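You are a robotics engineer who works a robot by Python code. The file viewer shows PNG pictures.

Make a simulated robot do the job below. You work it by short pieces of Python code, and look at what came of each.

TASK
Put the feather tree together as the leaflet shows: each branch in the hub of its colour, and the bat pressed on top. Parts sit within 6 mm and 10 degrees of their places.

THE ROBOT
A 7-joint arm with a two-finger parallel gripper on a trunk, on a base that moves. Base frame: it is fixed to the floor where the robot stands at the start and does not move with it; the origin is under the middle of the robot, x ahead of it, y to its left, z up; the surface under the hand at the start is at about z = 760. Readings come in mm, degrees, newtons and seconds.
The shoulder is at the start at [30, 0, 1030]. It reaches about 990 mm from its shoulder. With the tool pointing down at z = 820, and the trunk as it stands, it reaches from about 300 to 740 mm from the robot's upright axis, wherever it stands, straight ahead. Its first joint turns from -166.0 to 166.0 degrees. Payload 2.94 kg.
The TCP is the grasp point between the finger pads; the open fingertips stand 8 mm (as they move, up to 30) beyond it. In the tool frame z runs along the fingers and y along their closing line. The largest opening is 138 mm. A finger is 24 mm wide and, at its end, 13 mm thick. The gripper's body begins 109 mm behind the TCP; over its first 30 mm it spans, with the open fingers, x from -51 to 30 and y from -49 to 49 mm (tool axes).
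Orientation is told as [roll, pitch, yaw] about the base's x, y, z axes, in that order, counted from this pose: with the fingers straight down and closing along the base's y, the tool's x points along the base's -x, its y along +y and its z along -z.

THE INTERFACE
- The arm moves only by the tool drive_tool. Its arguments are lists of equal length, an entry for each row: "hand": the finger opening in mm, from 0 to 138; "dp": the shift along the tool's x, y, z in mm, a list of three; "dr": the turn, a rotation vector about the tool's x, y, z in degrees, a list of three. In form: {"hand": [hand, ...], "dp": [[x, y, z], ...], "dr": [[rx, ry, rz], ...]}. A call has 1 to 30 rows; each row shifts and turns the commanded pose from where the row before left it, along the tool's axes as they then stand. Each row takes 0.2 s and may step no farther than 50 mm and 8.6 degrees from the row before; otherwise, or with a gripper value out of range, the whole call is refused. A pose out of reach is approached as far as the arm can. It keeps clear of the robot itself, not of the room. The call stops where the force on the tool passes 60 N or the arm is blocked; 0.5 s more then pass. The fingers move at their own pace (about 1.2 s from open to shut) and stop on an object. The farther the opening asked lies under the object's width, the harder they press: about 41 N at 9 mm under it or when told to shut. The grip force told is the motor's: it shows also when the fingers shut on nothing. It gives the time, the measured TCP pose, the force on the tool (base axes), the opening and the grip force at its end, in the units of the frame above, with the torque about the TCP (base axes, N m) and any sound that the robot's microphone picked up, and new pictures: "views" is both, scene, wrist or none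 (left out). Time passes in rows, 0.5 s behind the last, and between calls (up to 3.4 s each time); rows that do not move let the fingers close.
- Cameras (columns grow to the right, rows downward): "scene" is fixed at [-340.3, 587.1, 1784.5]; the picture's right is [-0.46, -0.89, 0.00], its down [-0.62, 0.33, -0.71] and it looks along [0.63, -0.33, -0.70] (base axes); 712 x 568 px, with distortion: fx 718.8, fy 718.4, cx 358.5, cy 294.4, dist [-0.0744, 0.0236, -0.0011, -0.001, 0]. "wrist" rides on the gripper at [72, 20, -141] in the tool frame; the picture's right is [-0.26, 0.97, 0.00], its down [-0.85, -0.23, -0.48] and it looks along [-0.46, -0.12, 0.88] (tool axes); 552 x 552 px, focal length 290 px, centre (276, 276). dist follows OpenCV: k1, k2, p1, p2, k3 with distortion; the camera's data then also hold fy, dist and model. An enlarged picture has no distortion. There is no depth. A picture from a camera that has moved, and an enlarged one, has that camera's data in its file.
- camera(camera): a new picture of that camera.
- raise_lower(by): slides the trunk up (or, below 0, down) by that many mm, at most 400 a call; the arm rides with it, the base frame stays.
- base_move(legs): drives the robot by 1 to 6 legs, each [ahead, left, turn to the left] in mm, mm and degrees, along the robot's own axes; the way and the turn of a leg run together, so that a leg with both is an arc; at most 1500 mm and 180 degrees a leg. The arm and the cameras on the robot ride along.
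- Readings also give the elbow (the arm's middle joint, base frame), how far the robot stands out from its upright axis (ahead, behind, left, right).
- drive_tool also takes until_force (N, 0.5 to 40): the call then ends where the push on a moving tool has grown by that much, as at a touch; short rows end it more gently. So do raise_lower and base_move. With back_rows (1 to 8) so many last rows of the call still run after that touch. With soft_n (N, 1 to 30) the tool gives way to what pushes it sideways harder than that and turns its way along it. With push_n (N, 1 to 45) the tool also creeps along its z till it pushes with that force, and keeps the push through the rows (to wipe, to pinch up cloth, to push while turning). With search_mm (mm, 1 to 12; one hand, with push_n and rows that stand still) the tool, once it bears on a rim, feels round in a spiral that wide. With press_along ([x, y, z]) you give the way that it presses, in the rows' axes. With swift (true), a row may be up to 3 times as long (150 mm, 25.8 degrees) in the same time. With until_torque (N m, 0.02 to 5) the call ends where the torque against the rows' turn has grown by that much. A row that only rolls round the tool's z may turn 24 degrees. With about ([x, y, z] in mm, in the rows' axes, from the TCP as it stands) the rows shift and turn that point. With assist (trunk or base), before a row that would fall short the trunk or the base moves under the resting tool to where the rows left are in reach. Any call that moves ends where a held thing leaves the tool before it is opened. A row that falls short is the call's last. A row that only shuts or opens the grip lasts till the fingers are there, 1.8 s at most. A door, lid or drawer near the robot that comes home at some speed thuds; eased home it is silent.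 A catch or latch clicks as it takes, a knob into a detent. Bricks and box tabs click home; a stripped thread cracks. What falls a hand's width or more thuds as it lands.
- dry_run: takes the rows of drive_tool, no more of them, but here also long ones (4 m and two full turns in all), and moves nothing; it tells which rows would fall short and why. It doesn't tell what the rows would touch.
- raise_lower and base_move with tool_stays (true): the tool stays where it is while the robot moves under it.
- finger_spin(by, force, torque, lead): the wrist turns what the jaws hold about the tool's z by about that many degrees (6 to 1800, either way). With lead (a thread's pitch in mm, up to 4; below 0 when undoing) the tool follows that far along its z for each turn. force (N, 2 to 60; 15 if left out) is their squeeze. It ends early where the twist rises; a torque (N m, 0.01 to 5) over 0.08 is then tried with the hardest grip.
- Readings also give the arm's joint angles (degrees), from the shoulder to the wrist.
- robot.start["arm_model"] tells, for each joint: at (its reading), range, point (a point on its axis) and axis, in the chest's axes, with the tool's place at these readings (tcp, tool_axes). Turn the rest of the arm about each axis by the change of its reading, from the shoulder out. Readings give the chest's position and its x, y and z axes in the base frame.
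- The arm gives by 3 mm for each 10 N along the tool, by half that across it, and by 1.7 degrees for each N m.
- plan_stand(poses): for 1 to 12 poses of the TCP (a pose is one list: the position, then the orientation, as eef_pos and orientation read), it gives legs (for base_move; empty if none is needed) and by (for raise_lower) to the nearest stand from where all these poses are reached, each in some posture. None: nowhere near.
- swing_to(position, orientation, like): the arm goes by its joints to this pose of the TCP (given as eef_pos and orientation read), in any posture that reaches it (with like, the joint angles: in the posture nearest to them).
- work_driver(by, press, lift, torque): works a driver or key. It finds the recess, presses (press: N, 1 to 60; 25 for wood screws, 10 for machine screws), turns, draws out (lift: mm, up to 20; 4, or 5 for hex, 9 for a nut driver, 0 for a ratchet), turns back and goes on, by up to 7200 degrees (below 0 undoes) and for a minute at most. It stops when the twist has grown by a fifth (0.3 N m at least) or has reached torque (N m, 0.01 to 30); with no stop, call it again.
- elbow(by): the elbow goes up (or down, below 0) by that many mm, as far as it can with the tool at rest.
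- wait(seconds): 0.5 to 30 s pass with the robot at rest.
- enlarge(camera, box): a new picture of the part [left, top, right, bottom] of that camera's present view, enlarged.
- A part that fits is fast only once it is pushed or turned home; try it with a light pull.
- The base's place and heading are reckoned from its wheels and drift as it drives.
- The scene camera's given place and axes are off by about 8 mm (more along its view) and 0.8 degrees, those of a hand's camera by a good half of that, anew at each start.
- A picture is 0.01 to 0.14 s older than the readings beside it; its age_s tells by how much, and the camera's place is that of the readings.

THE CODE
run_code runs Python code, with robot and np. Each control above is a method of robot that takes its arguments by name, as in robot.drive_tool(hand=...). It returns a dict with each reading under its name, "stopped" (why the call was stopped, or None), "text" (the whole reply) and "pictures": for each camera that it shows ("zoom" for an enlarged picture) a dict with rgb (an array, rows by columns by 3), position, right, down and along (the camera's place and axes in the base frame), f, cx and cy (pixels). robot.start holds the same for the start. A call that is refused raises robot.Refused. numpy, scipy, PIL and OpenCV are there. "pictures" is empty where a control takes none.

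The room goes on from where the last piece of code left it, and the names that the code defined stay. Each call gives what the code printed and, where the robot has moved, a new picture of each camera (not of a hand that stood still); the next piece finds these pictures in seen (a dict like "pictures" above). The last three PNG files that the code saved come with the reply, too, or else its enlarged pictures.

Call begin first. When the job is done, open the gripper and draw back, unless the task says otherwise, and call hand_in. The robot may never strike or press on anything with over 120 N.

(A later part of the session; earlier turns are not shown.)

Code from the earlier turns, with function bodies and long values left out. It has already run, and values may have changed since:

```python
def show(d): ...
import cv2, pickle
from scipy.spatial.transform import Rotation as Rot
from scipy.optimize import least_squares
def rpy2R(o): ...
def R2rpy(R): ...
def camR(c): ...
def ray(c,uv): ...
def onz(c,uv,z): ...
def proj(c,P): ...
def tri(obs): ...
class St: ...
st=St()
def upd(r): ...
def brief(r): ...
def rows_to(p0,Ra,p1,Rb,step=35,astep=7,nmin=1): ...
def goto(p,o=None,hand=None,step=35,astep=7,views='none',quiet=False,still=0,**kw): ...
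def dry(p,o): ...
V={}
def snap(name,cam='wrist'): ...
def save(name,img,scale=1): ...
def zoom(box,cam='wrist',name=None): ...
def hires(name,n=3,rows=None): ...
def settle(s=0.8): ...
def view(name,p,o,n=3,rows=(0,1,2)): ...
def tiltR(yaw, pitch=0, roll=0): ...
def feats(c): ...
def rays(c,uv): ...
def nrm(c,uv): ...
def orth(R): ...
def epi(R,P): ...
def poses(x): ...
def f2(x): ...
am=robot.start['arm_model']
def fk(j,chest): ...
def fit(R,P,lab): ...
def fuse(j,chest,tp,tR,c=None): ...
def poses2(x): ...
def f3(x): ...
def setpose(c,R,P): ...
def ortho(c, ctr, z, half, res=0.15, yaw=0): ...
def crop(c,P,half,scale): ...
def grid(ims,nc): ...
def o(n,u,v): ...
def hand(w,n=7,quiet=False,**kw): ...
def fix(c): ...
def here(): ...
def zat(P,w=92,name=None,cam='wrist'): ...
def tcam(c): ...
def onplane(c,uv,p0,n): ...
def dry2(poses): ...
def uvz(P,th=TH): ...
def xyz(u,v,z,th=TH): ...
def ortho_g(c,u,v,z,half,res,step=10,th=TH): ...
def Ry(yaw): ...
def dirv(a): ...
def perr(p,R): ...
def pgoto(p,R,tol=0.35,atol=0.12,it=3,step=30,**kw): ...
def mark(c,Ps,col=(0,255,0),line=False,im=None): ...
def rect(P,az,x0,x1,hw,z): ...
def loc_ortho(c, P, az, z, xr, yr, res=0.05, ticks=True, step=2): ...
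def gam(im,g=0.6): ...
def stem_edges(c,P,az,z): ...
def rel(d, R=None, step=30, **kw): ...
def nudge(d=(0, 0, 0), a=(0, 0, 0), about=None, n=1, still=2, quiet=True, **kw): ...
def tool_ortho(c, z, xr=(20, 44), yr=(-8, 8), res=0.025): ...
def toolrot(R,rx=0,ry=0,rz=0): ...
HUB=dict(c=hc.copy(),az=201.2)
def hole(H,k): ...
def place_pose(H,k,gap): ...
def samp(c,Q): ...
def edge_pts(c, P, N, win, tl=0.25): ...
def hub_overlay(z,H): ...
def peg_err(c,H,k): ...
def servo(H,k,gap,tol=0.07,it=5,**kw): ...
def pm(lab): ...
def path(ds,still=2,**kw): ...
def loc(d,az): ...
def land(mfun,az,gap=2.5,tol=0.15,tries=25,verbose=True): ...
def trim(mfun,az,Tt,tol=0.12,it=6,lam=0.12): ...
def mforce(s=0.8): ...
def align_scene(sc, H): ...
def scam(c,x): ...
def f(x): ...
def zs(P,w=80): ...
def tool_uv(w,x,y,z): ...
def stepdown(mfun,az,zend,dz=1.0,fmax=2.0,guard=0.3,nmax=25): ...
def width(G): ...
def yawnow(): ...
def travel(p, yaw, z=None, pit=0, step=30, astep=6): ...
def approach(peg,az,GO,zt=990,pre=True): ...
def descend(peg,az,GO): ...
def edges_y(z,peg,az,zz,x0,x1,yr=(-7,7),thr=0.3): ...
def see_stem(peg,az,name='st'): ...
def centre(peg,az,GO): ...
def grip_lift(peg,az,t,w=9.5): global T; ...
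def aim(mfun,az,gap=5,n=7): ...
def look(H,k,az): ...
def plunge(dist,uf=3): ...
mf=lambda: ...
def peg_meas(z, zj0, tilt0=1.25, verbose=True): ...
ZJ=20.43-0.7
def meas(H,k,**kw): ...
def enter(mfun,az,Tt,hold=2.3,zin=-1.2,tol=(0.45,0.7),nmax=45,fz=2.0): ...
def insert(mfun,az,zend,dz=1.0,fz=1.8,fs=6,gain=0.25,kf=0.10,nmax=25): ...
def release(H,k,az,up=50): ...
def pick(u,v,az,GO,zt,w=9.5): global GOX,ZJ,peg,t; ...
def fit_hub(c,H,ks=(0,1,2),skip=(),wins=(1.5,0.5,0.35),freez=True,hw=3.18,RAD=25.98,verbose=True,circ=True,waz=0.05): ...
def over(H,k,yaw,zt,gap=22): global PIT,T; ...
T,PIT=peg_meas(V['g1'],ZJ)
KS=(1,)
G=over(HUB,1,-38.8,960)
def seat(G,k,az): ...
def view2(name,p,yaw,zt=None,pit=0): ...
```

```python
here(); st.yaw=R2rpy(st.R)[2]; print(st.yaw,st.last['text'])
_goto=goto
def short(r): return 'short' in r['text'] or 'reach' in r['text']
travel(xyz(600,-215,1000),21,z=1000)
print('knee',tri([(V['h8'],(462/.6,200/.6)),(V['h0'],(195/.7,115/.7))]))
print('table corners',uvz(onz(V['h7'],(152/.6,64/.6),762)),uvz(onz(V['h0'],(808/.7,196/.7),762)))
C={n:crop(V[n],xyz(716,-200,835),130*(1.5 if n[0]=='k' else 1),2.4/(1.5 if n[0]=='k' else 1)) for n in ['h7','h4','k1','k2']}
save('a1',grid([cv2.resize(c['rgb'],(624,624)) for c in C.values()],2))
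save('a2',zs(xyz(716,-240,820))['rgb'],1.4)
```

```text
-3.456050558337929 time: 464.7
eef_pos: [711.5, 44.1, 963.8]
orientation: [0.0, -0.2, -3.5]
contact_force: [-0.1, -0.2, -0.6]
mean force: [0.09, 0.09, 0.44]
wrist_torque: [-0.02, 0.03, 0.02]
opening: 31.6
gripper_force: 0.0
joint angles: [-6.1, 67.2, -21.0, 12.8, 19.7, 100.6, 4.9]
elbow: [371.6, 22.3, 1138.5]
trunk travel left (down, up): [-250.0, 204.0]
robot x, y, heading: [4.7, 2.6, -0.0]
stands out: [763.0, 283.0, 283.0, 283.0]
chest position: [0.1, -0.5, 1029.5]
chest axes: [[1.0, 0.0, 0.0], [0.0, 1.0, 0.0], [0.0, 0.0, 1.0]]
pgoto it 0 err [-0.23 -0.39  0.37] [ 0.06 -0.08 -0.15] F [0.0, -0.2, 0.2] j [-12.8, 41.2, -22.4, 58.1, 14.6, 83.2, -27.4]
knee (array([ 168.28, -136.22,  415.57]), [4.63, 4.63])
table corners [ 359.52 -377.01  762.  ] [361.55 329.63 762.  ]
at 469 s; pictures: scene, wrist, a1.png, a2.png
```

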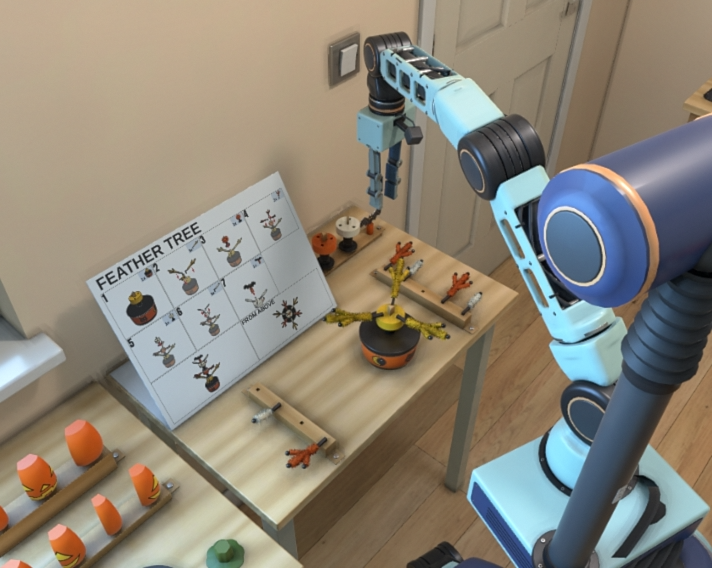

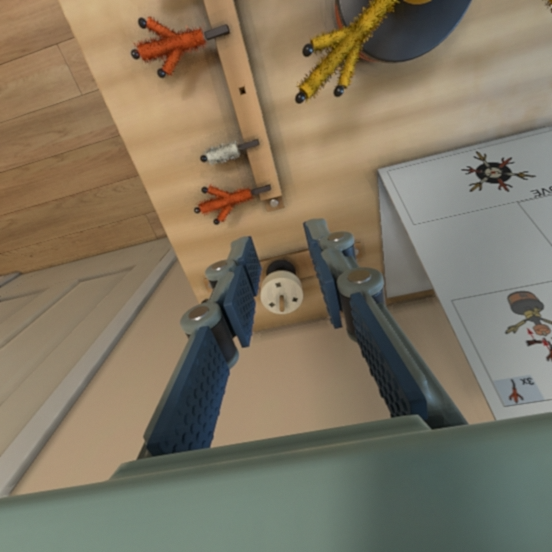

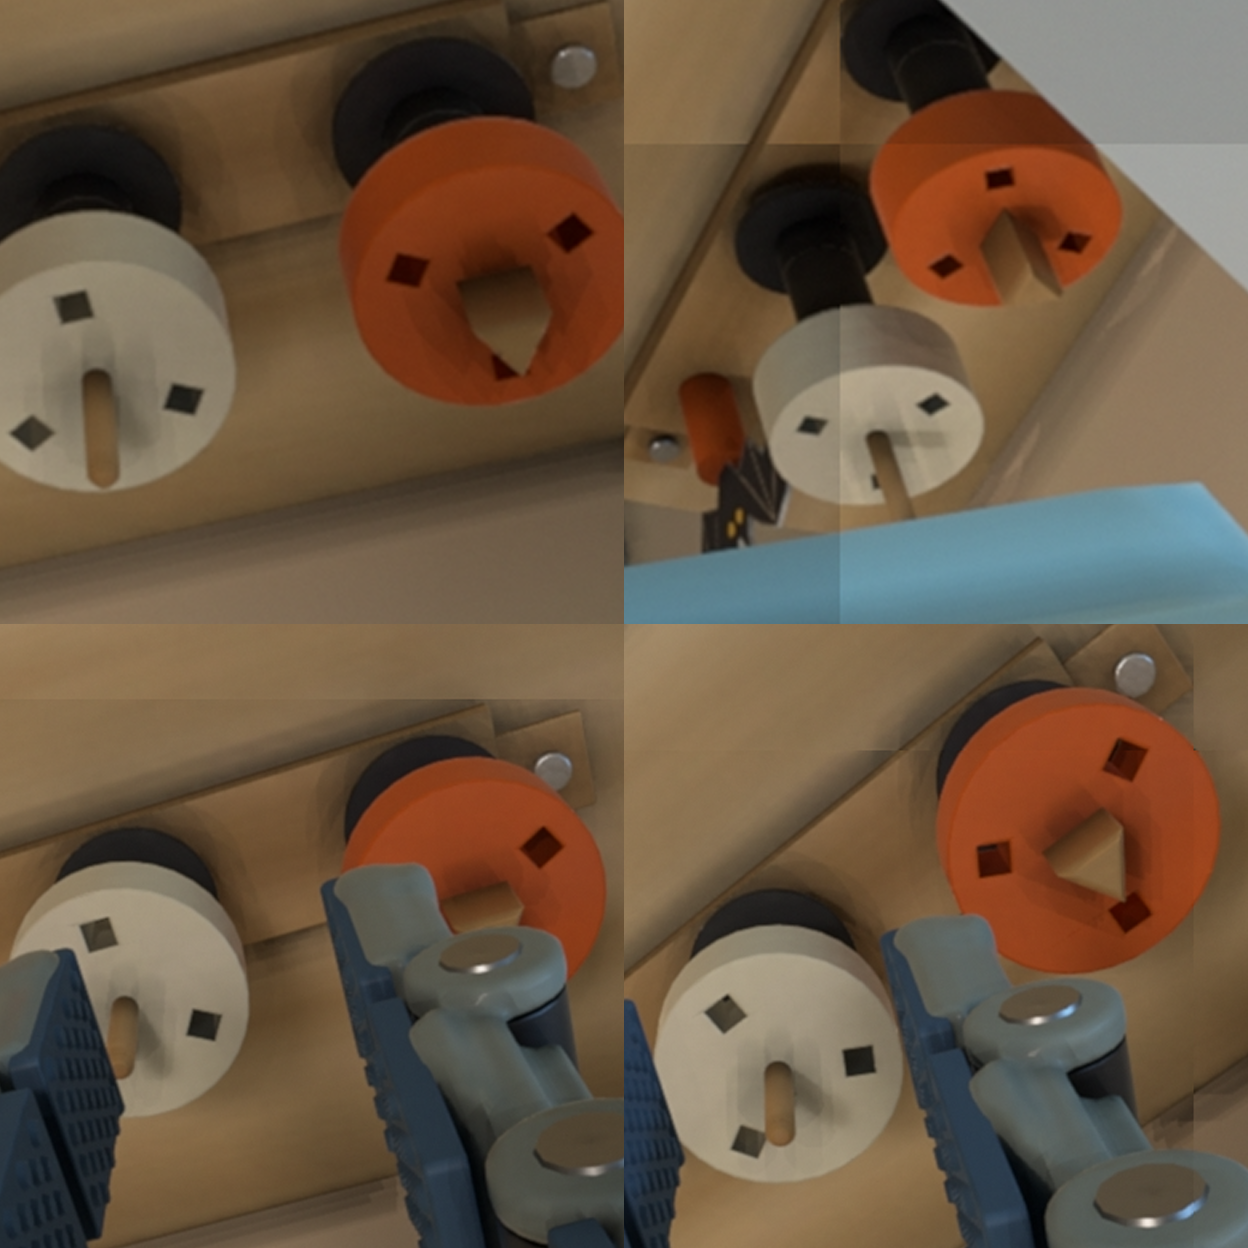

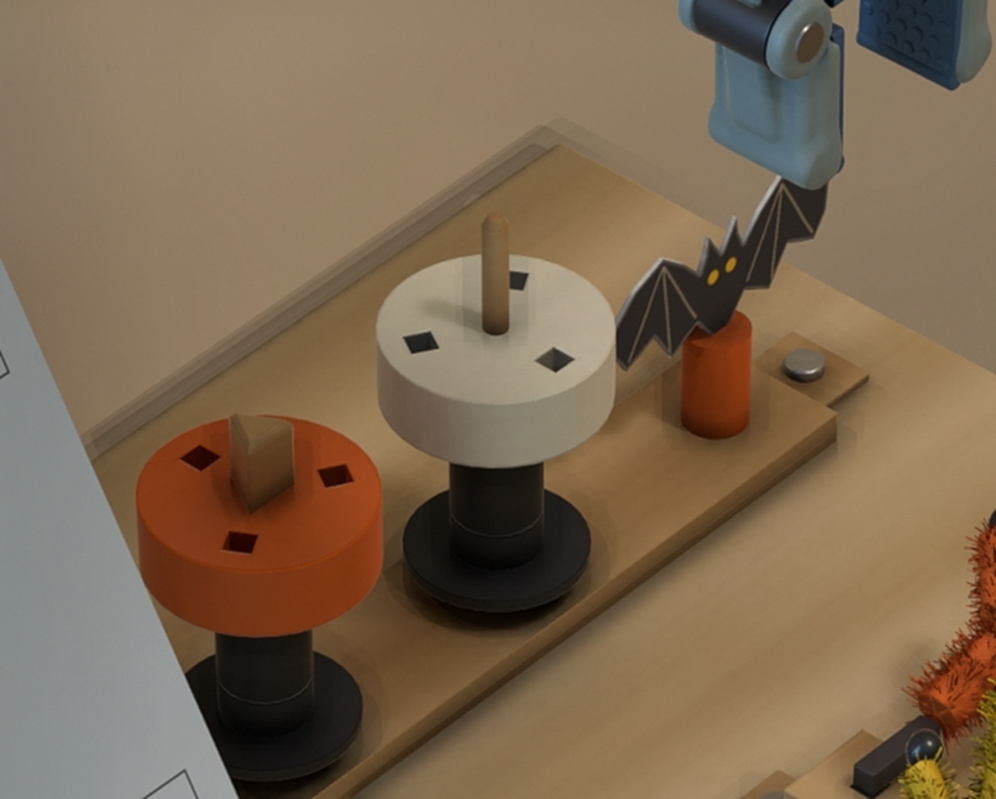

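```python
sz=zs(xyz(716,-240,820))
def o(n,u,v): return (C[n],(u%624,v%624))
def s_(u,v): return (sz,(u/1.4,v/1.4))
O1=tri([o('h7',571,232),o('h4',999,178),o('k1',542,846),o('k2',1124,759),s_(240,543)])
O2=tri([o('h7',408,270),o('h4',946,266),o('k2',993,859),s_(336,476)])
O3=tri([o('h4',1074,242),o('k2',1130,912),s_(200,458)])
W1=tri([o('h7',73,306),o('h4',812,425),o('k1',98,934),o('k2',725,1013),s_(555,360)])
W2=tri([o('h7',183,399),o('h4',933,404),o('k1',204,1024),o('k2',858,1060),s_(421,342)])
W3=tri([o('h7',31,433),o('k2',748,1141)])
for a in (O1,O2,O3,W1,W2,W3): print(uvz(a[0]),a[1])
oc=(O1[0]+O2[0]+O3[0])/3; wc=(W1[0]+W2[0]+W3[0])/3; print(oc,wc,uvz(oc),uvz(wc))
OR=fit_hub(V['k2'],dict(c=oc,az=20.9),waz=0.01) if False else dict(c=oc,az=20.9); WR=dict(c=wc,az=200.9)
for n,c0 in (('O',oc),('W',wc)):
    for H in ((O1,O2,O3) if n=='O' else (W1,W2,W3)): d=H[0]-c0; print(n,np.hypot(*d[:2]).round(2),np.degrees(np.arctan2(d[1],d[0])).round(1))
im=sz['rgb'].copy()
def circ(c0,r,z): return np.array([[*(np.array(c0)+dirv(a)*r)[:2],z] for a in range(0,360,6)])
for c0 in (oc,wc):
    for r_,z_,col in [(26,c0[2],(0,255,0)),(26,c0[2]-20,(0,255,0)),(22,c0[2]-55,(255,255,0)),(22,c0[2]-58,(255,255,0)),(11,c0[2]-65,(0,255,255))]: im=mark(sz,circ(c0,r_,z_),col,True,im)
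im=mark(sz,[wc+[0,0,h] for h in (0,10,20,30,40)],(255,0,0),False,im)
save('a1',im,1.6)
Cb={n:crop(V[n],xyz(716,-315,800),90*(1.5 if n[0]=='k' else 1),3.6/(1.5 if n[0]=='k' else 1)) for n in ['h7','h6','k1','h3']}
save('a2',grid([cv2.resize(c['rgb'],(648,648)) for c in Cb.values()],2))
```

```text
[ 709.5  -152.14  837.64] [0.12, 0.48, 0.68, 0.44, 0.36]
[ 709.5  -181.88  837.45] [0.26, 0.27, 0.33, 0.36]
[ 735.31 -167.39  837.15] [0.41, 0.09, 0.4]
[ 700.99 -242.24  837.3 ] [0.23, 0.32, 0.55, 0.37, 0.26]
[ 726.54 -227.46  837.54] [0.12, 0.33, 0.67, 0.49, 0.31]
[ 725.9  -257.06  838.25] [0.2, 0.2]
[730.3  101.31 837.41] [756.95  31.08 837.69] [ 718.1  -167.13  837.41] [ 717.81 -242.25  837.69]
O 17.29 140.8
O 17.07 -99.3
O 17.21 20.1
W 16.82 -159.1
W 17.18 80.4
W 16.87 -40.4
at 469 s; pictures: a1.png, a2.png
```

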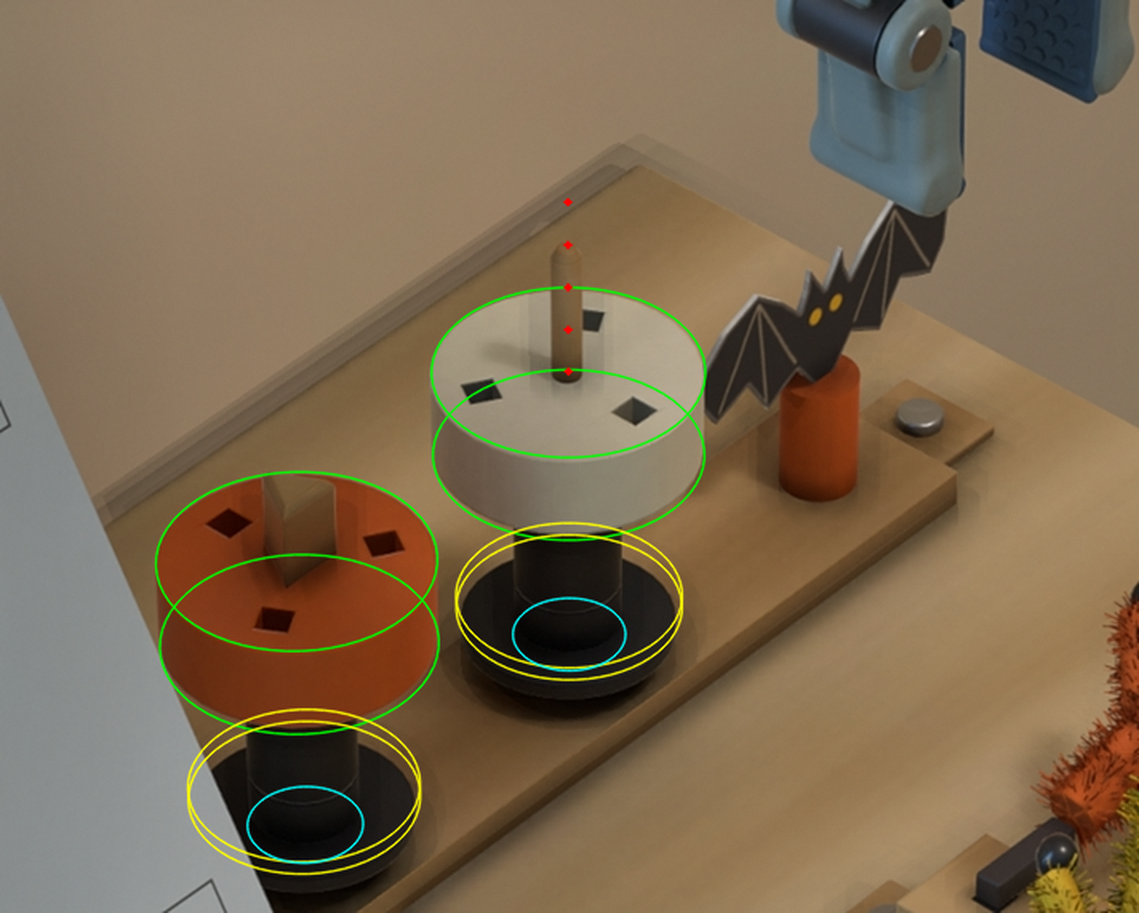

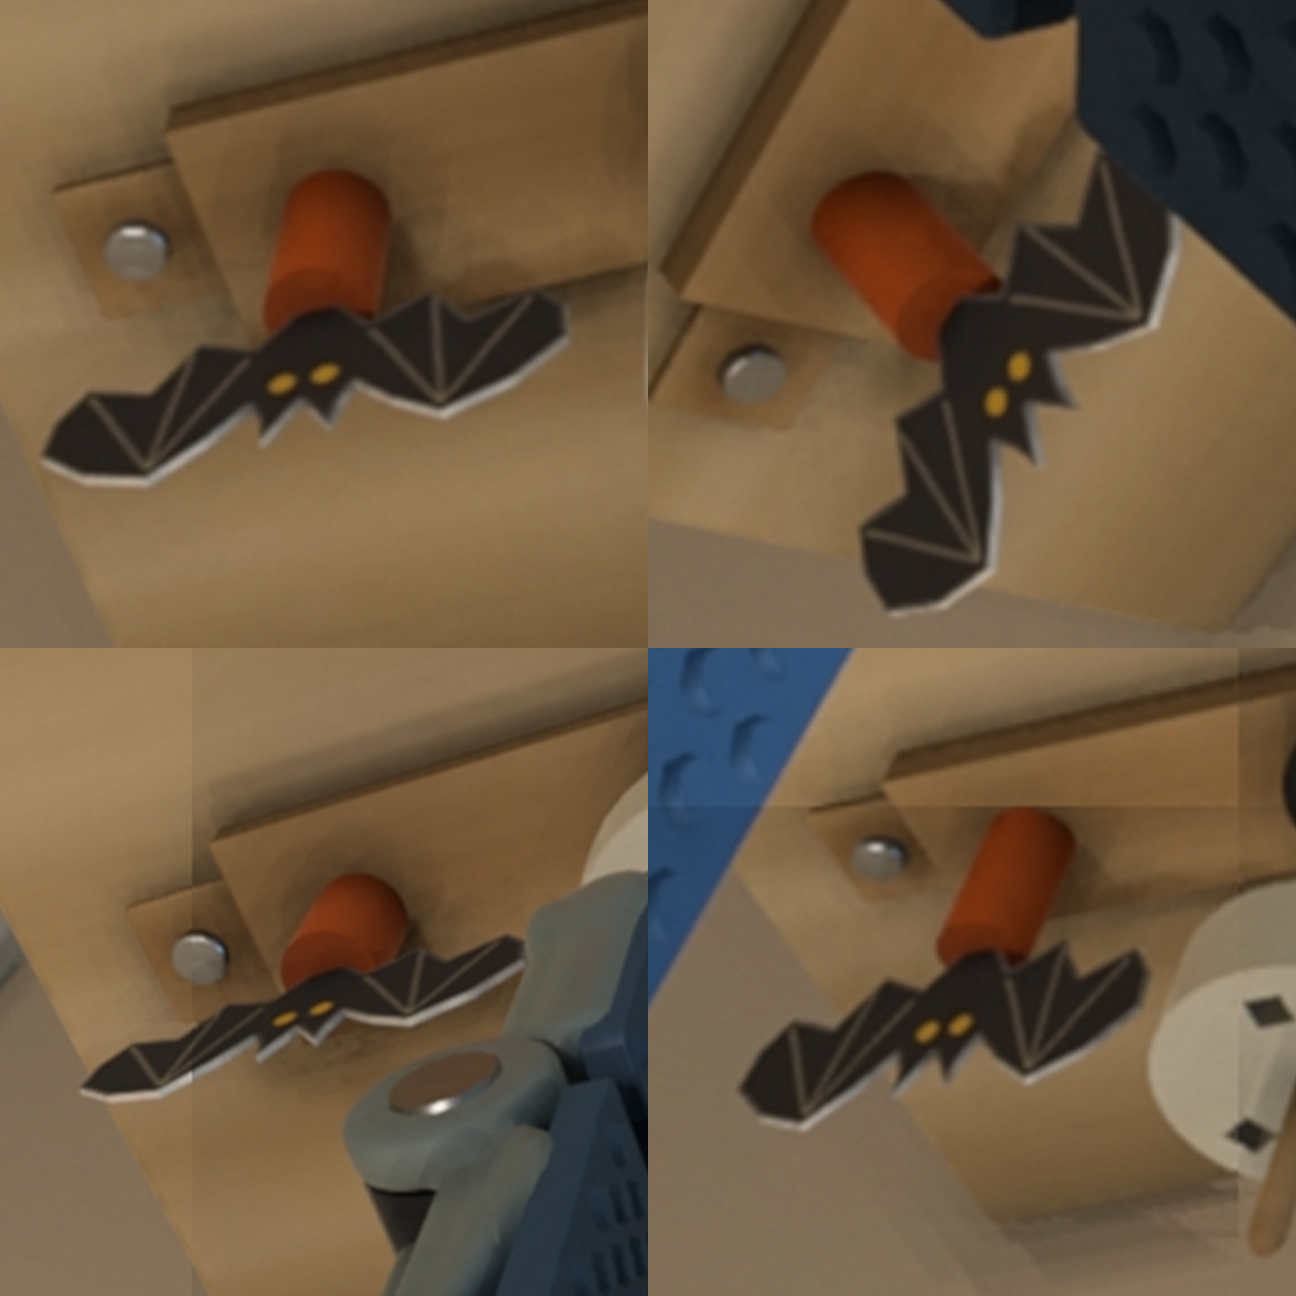

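```python
print('back corner',uvz(onz(sz,(557/1.4,145/1.4),762)),uvz(onz(sz,(95/1.4,458/1.4),762)))
def ob(n,u,v): return (Cb[n],(u%648,v%648))
for n,obs in [('eyeR',[ob('h7',282,383),ob('h6',996,402),ob('k1',285,1019),ob('h3',928,1031)]),('eyeL',[ob('h7',325,373),ob('h6',1019,366),ob('k1',321,1008),ob('h3',960,1025)]),
 ('wingR',[ob('h7',148,473),ob('h6',984,564),ob('k1',160,1089),ob('h3',806,1116)]),('wingL',[ob('h7',441,404),ob('h6',1145,317),ob('k1',409,1014),ob('h3',1028,1070)]),
 ('tipR',[ob('h7',43,460),ob('h6',888,610),ob('k1',82,1089),ob('h3',740,1087)]),('plate',[ob('h7',167,130),ob('h6',682,298),ob('k1',212,841),ob('h3',884,786)])]:
    P,res=tri(obs); print(n,uvz(P),res)
def fk(j,chest,axes=None):
    R=np.eye(3);t=np.zeros(3)
    for q,q0,p,a in zip(j,am['at'],am['point'],am['axis']):
        a=np.array(a);a=a/np.linalg.norm(a);Q=Rot.from_rotvec(a*(q-q0),degrees=True).as_matrix();p=np.array(p)
        t=t+R@(p-Q@p);R=R@Q
    A=orth(np.array(st.last['chest axes'] if axes is None else axes,float).T)
    return A@R@np.array(am['tool_axes']).T, A@(R@np.array(am['tcp'])+t)+np.array(chest)
travel(xyz(450,-70,1010),21,z=1010)
z=zat(HUB['c'],110); G0=fit_hub(z,HUB,ks=())
r=upd(robot.base_move(legs=[[56,21.5,0]])); print(r['text'])
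r=upd(robot.raise_lower(by=60)); print(r['text'])
```

```text
back corner [ 817.9  -375.71  762.  ] [ 818.24 -216.22  762.  ]
eyeR [ 717.63 -320.82  809.27] [0.36, 0.03, 0.35, 0.25]
eyeL [ 717.4  -314.51  809.63] [0.34, 0.05, 0.39, 0.3]
wingR [ 718.19 -338.45  822.29] [0.41, 0.26, 0.27, 0.23]
wingL [ 717.56 -296.95  822.92] [0.27, 0.25, 0.3, 0.33]
tipR [ 718.36 -355.3   812.49] [0.16, 0.03, 0.15, 0.28]
plate [ 697.88 -336.43  767.77] [0.69, 0.42, 0.52, 0.33]
pgoto it 0 err [ 1.27 -0.14 -0.38] [0.05 0.07 0.36] F [-0.2, 0.0, -0.4] j [-31.7, 9.1, -20.7, 103.4, 3.4, 68.1, -10.7]
hub [453.93  98.56 865.7 ] 201.2 med 0.017
time: 474.7
eef_pos: [500.2, 118.8, 1009.0]
orientation: [-0.1, 0.0, 20.7]
contact_force: [-0.2, 0.5, -0.8]
wrist_torque: [0.03, 0.01, -0.01]
opening: 31.6
gripper_force: 0.0
joint angles: [-31.7, 9.1, -20.7, 103.4, 3.4, 68.1, -10.7]
elbow: [167.6, 59.2, 1380.2]
trunk travel left (down, up): [-250.0, 204.0]
robot x, y, heading: [58.1, 21.3, -0.0]
stands out: [497.0, 283.0, 283.0, 283.0]
chest position: [55.5, 21.9, 1030.2]
chest axes: [[1.0, 0.0003, -0.0001], [-0.0003, 1.0, 0.0], [0.0001, 0.0, 1.0]]
time: 476.0
eef_pos: [499.3, 118.8, 1067.9]
orientation: [-0.1, 0.0, 20.7]
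contact_force: [-0.1, -0.3, 0.2]
wrist_torque: [-0.03, -0.02, -0.02]
opening: 31.6
gripper_force: 0.1
joint angles: [-31.7, 9.1, -20.6, 103.5, 3.4, 67.9, -10.6]
elbow: [167.7, 60.6, 1440.3]
trunk travel left (down, up): [-310.0, 144.0]
robot x, y, heading: [58.4, 21.4, -0.0]
stands out: [497.0, 283.0, 283.0, 283.0]
chest position: [56.4, 21.5, 1090.3]
chest axes: [[1.0, 0.0003, 0.0], [-0.0003, 1.0, 0.0], [0.0, 0.0, 1.0]]
at 476 s; pictures: scene, wrist, 1224_zoom.png
```

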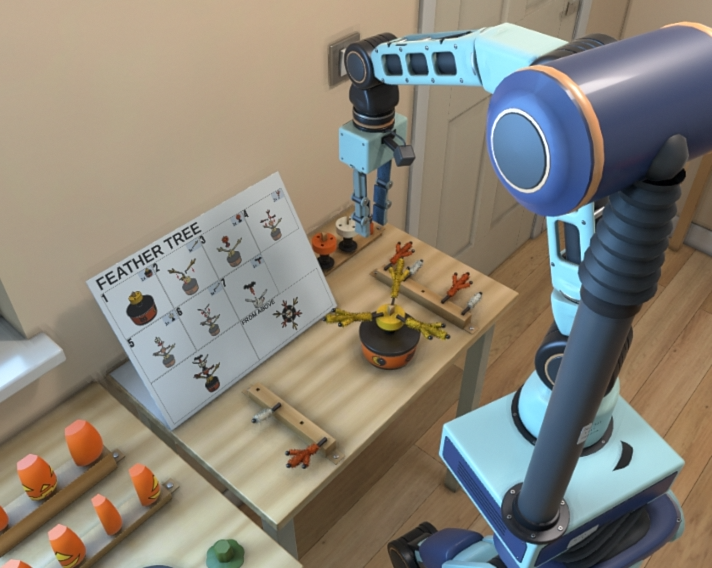

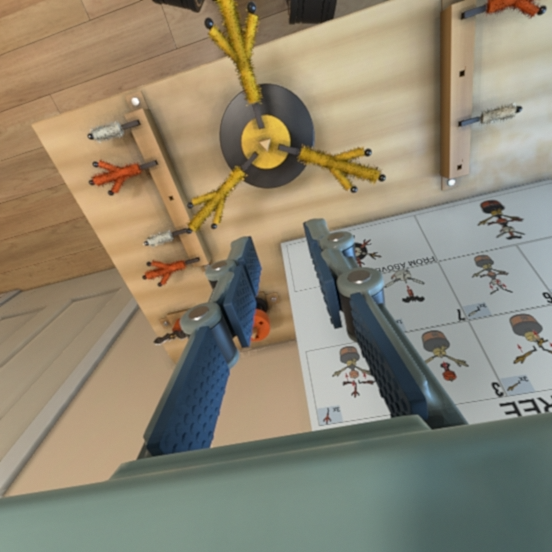

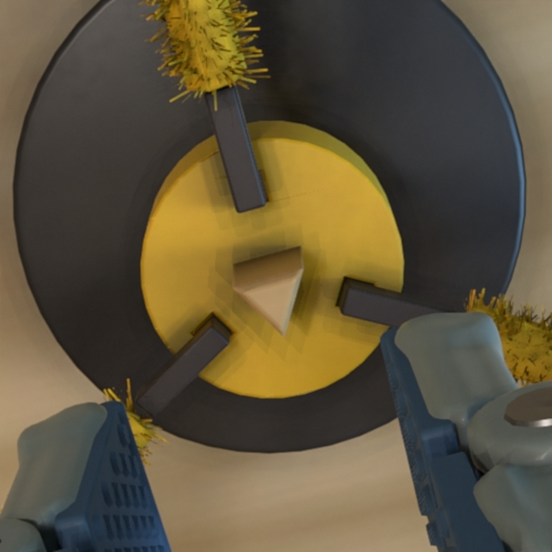

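```python
settle(); z=zat(HUB['c'],92); G0=fit_hub(z,HUB,ks=(),wins=(3,1.5,.5,.35))
hand(66,5,quiet=True)
def pgoto(p,R,tol=0.6,atol=0.3,it=3,step=30,**kw):
    p=np.array(p,float)
    for i in range(it):
        r=goto(p,R,quiet=True,step=step,**kw)
        if r['stopped']: raise Exception('stopped '+str(r['stopped']))
        settle(0.8); here(); e,a=perr(p,R)
        if np.linalg.norm(e)<tol and np.abs(a).max()<atol: break
    print('pgoto it',i,'err',e,a,'F',st.last['contact_force'],'j',st.last['joint angles'])
    if np.linalg.norm(e)>6 or np.abs(a).max()>2: print(r['text']); raise Exception('fell short')
travel([*(oc-dirv(21)*50)[:2],1000],21,z=1040)
dry2([([*oc[:2],930],[0,0,21]),([*oc[:2],845],[0,0,21])])
pgoto([*oc[:2],900],Ry(21),it=2,step=15)
z=zat(oc,110,'o1'); GO_=fit_hub(z,OR,wins=(2.5,1,.5,.35),waz=0.01); save('a1',hub_overlay(z,GO_),1.4)
save('a2',zs(oc+[0,0,30],110)['rgb'],1.3)
```

```text
hub [454.96  98.84 865.87] 201.2 med 0.017
pgoto it 0 err [ 1.85 -0.95 -2.63] [-0.15  0.44 -0.12] F [0.1, 0.5, 0.0] j [-16.6, 40.1, -18.4, 68.8, 12.5, 72.5, -22.5]
every row is in reach
pgoto it 1 err [-0.39 -0.01 -1.64] [ 0.11  0.04 -0.15] F [-0.6, 0.7, 0.0] j [-15.7, 55.3, -18.0, 57.9, 15.7, 68.9, -21.7]
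hub [730.89 101.14 838.19] 20.9 med 0.022
at 487 s; pictures: scene, wrist, a1.png, a2.png
```

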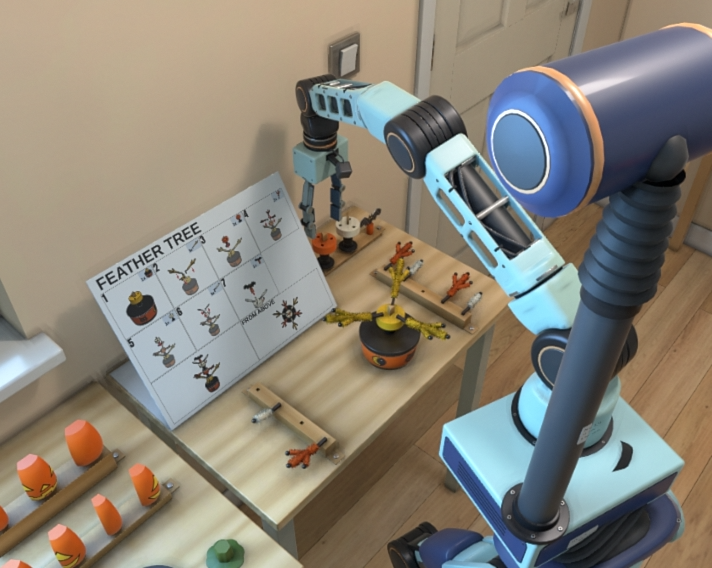

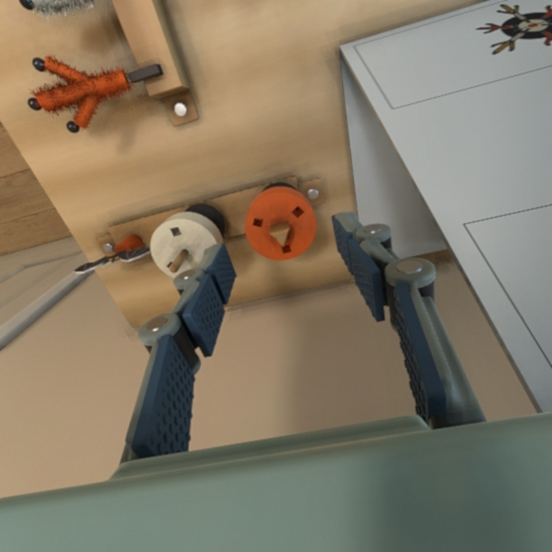

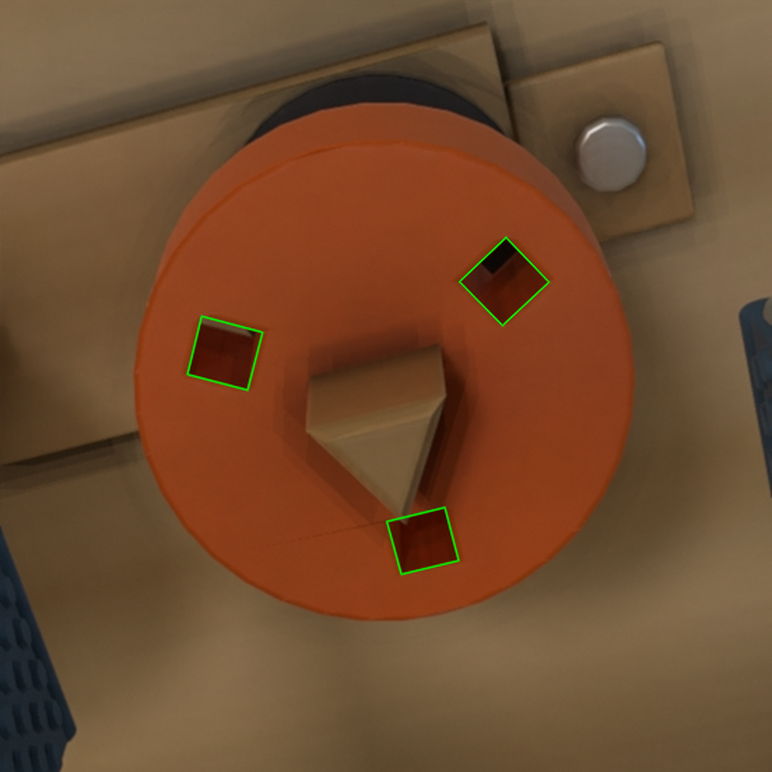

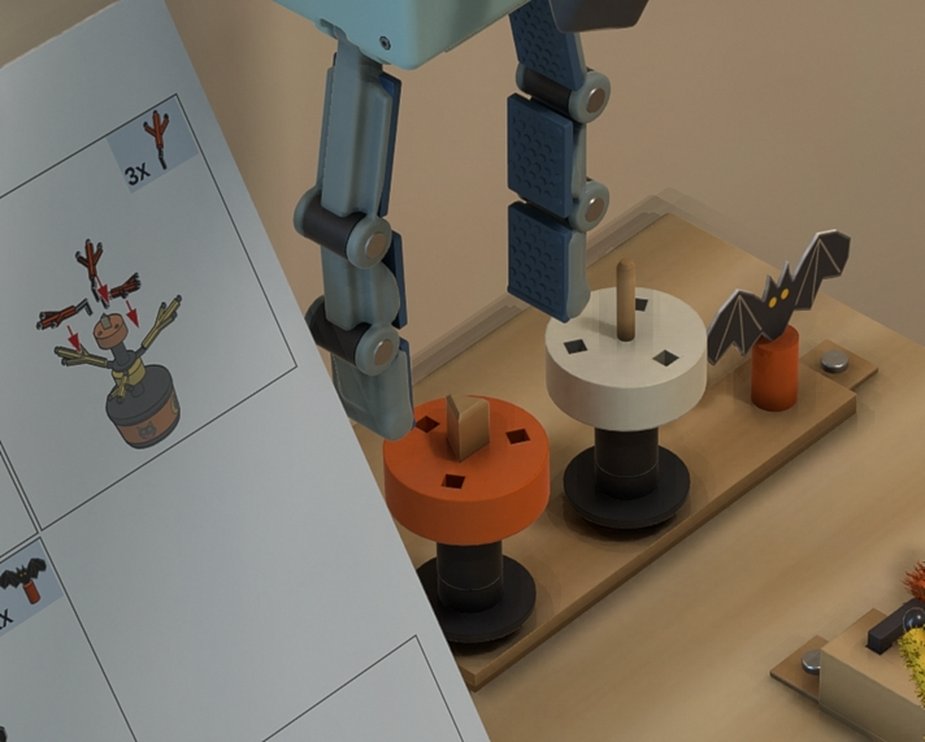

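```python
hand(60,3,quiet=True)
def hub_in_tool(H,name='o2',**kw):
    z=zat(H['c'],120,name); G=fit_hub(z,H,wins=(2.5,1,.5,.35),waz=0.01,**kw); t=z['tR'].T@(G['c']-z['tp'])
    print('  in tool',t,'dyaw',round(G['az']-R2rpy(z['tR'])[2],2),'rpy',R2rpy(z['tR'])); return G,t
pgoto([*GO_['c'][:2],872],Ry(20.9),it=2,step=10)
G,t=hub_in_tool(GO_)
r=goto([*G['c'][:2],847.5],Ry(20.9),step=6,until_force=5); settle()
for i in range(4):
    G,t=hub_in_tool(G)
    if abs(t[1])<0.4 and abs(t[0])<0.8 or i==3: break
    nudge(st.R@np.array([t[0],t[1],0])*0.8,still=1); settle(0.6)
save('a1',hub_overlay(V['o2'],G),1.4); save('a2',zs(oc+[0,0,0],80)['rgb'],1.3)
```

```text
pgoto it 1 err [-0.2  -0.44  0.29] [-0.14 -0.34  0.35] F [0.7, 0.5, 0.8] j [-15.2, 57.7, -17.3, 58.2, 16.1, 66.5, -21.4]
hub [730.95 101.09 839.01] 20.84 med 0.025
  in tool [ 0.15 -0.55 32.7 ] dyaw 0.29 rpy [ 0.25  0.27 20.55]
t 492.5 pos [729.6, 102.5, 846.4] ori [-0.1, 0.1, 21.1] F [0.0, 0.1, -0.3] T [0.0, -0.02, -0.01] open 59.6 gf 0.0 stopped None
   > joints allow a turn about the tool's z of: [210.0, -170.0]
hub [730.7  100.62 839.14] 20.93 med 0.027
  in tool [ 0.29 -0.53  8.67] dyaw -0.19 rpy [-0.17 -0.01 21.12]
hub [731.02 101.02 838.55] 20.93 med 0.023
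  in tool [0.93 0.24 8.64] dyaw -0.21 rpy [-0.13  0.   21.14]
hub [730.44 101.04 838.59] 20.88 med 0.025
  in tool [ 0.3  -0.54  8.69] dyaw -0.21 rpy [-0.11 -0.02 21.09]
hub [730.52 101.57 838.71] 20.92 med 0.024
  in tool [-0.48  0.16  8.71] dyaw -0.2 rpy [-0.1   0.02 21.12]
at 497 s; pictures: scene, wrist, a1.png, a2.png
```

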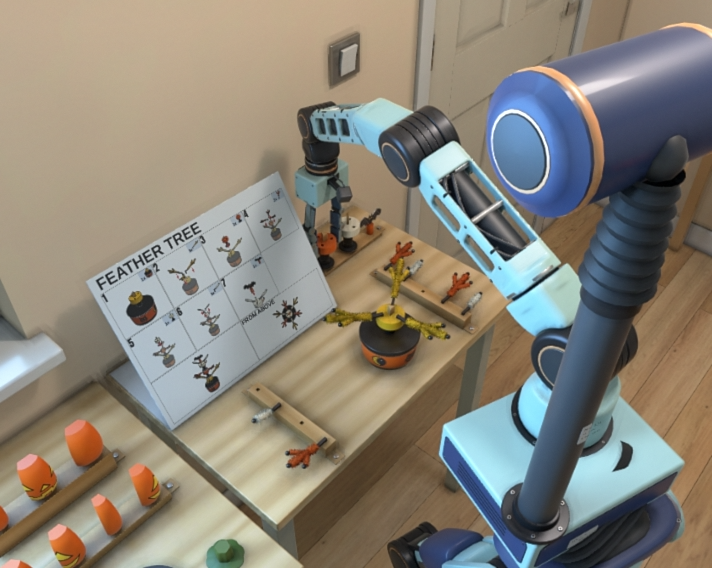

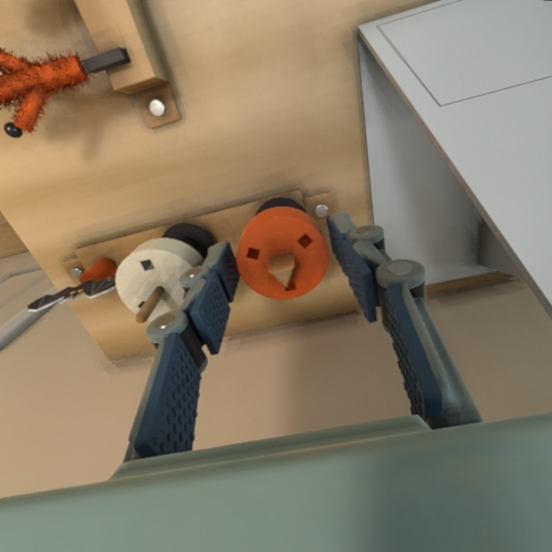

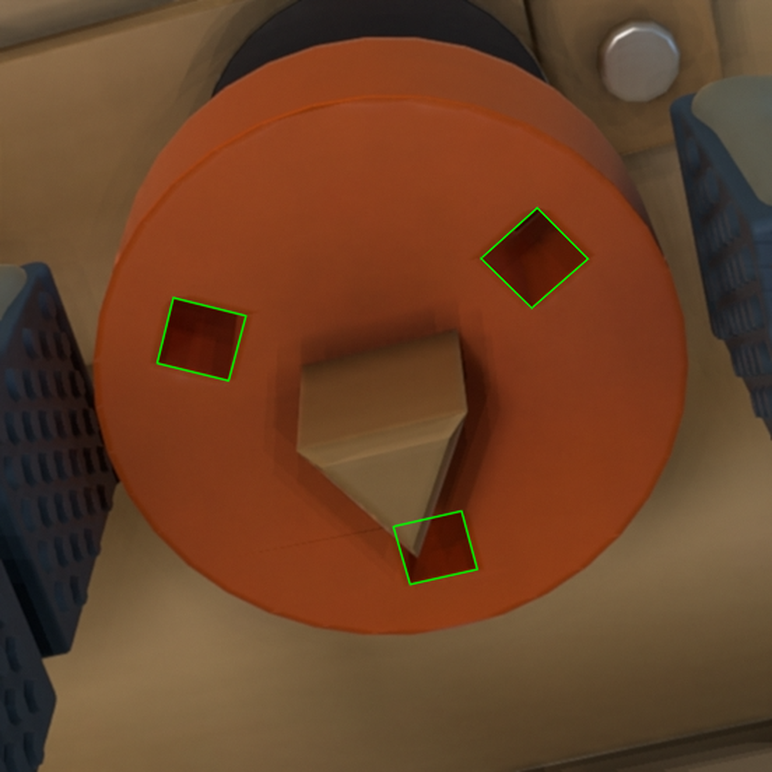

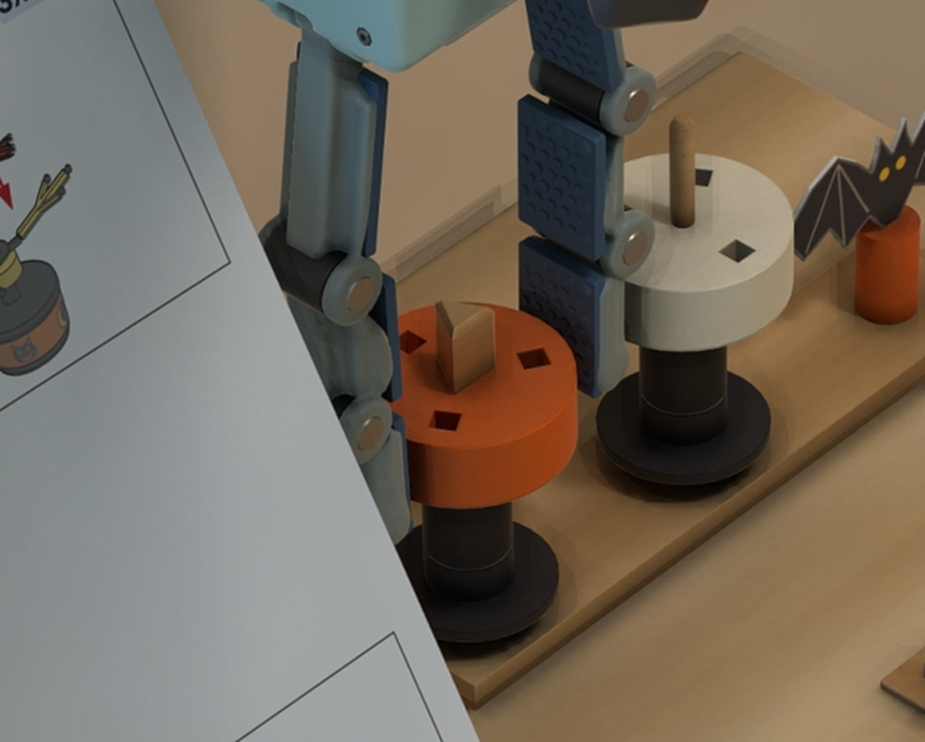

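```python
def held(name,w=138):
    here(); z=zat(st.p+st.R@[3,0,20],w,name); return z
held('oref'); Gref,tref=G,t; Rref=V['oref']['tR'].copy()
hand(51,5,quiet=True); r=settle(); print(r['opening'],r['gripper_force'],r['mean force'])
G,t=hub_in_tool(G)
hand(47,5,quiet=True); r=settle(); print(r['opening'],r['gripper_force'],r['mean force'])
G,t=hub_in_tool(G); held('o3')
save('a1',np.hstack([gam(V['oref']['rgb']),gam(V['o3']['rgb'])]),1.3)
```

```text
51.9 3.0 [-0.2, -0.13, 0.31]
hub [730.56 101.48 838.4 ] 21.02 med 0.023
  in tool [-0.44 -0.03  8.46] dyaw -0.18 rpy [ 0.09 -0.23 21.19]
51.5 16.3 [0.09, -0.1, 0.26]
hub [730.79 101.56 838.99] 21.02 med 0.025
  in tool [-0.44 -0.02  8.51] dyaw -0.17 rpy [ 0.09 -0.29 21.19]
at 501 s; pictures: scene, wrist, a1.png
```

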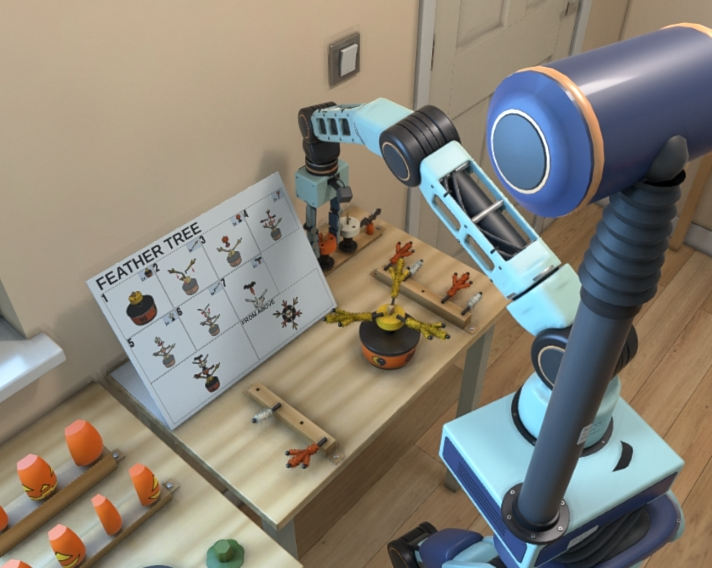

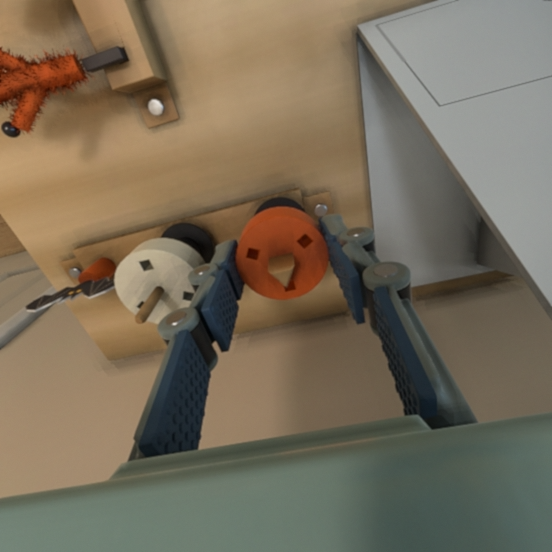

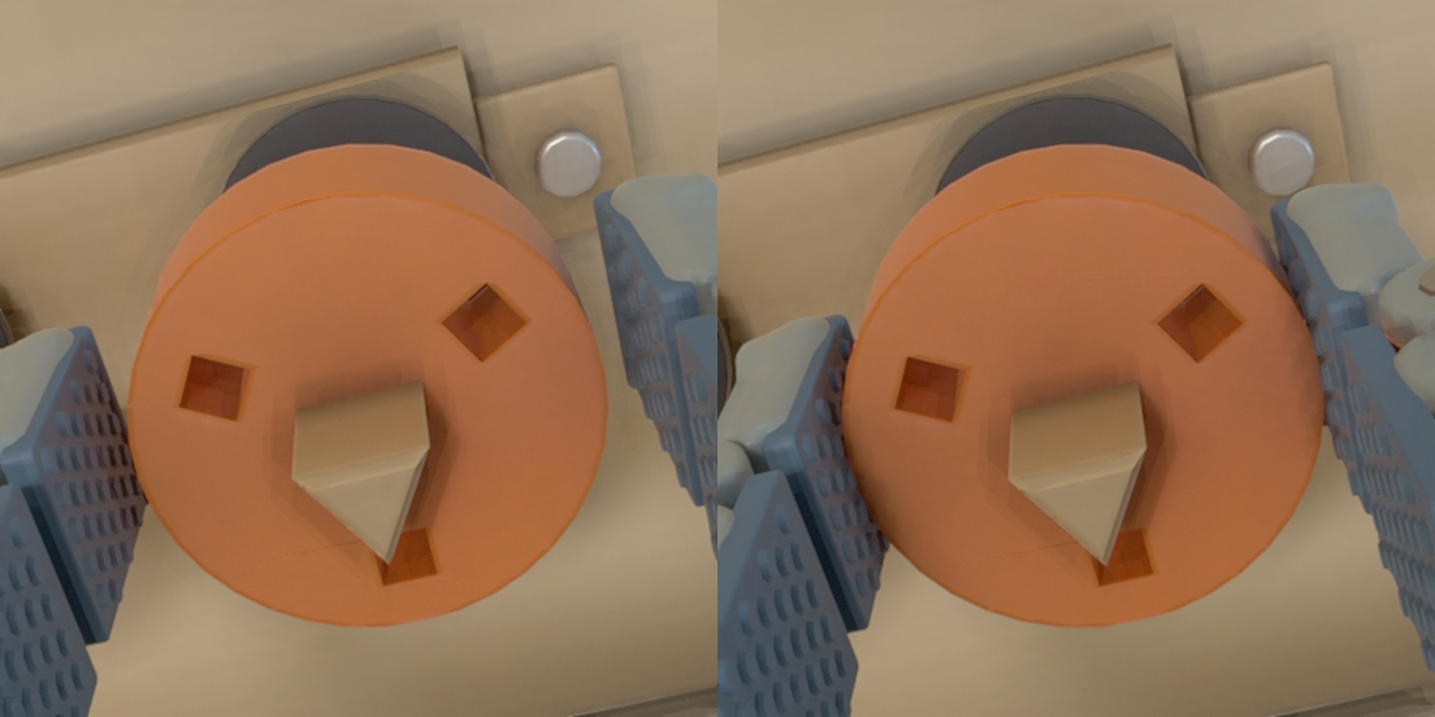

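```python
hand(44,4,quiet=True); r=settle(); print(r['opening'],r['gripper_force'],r['mean force'])
r=nudge((0,0,24),n=12,still=0,until_force=8,quiet=False)
if not r['stopped']: nudge((0,0,26),n=3,still=0)
r=settle(); print(r['mean force']); held('o4')
save('a1',np.hstack([gam(V['o3']['rgb']),gam(V['o4']['rgb'])]),1.3)
save('a2',zs(oc+[0,0,-10],80)['rgb'],1.3)
```

```text
51.5 23.7 [-0.25, -0.12, -0.09]
t 505.5 pos [729.4, 102.1, 869.9] ori [0.1, -0.3, 21.2] F [-0.8, 0.3, -0.8] T [-0.02, 0.01, 0.02] open 51.5 gf 23.7 stopped None
   > joints allow a turn about the tool's z of: [210.0, -170.0]
[-0.14, -0.1, -0.54]
at 507 s; pictures: scene, wrist, a1.png, a2.png
```

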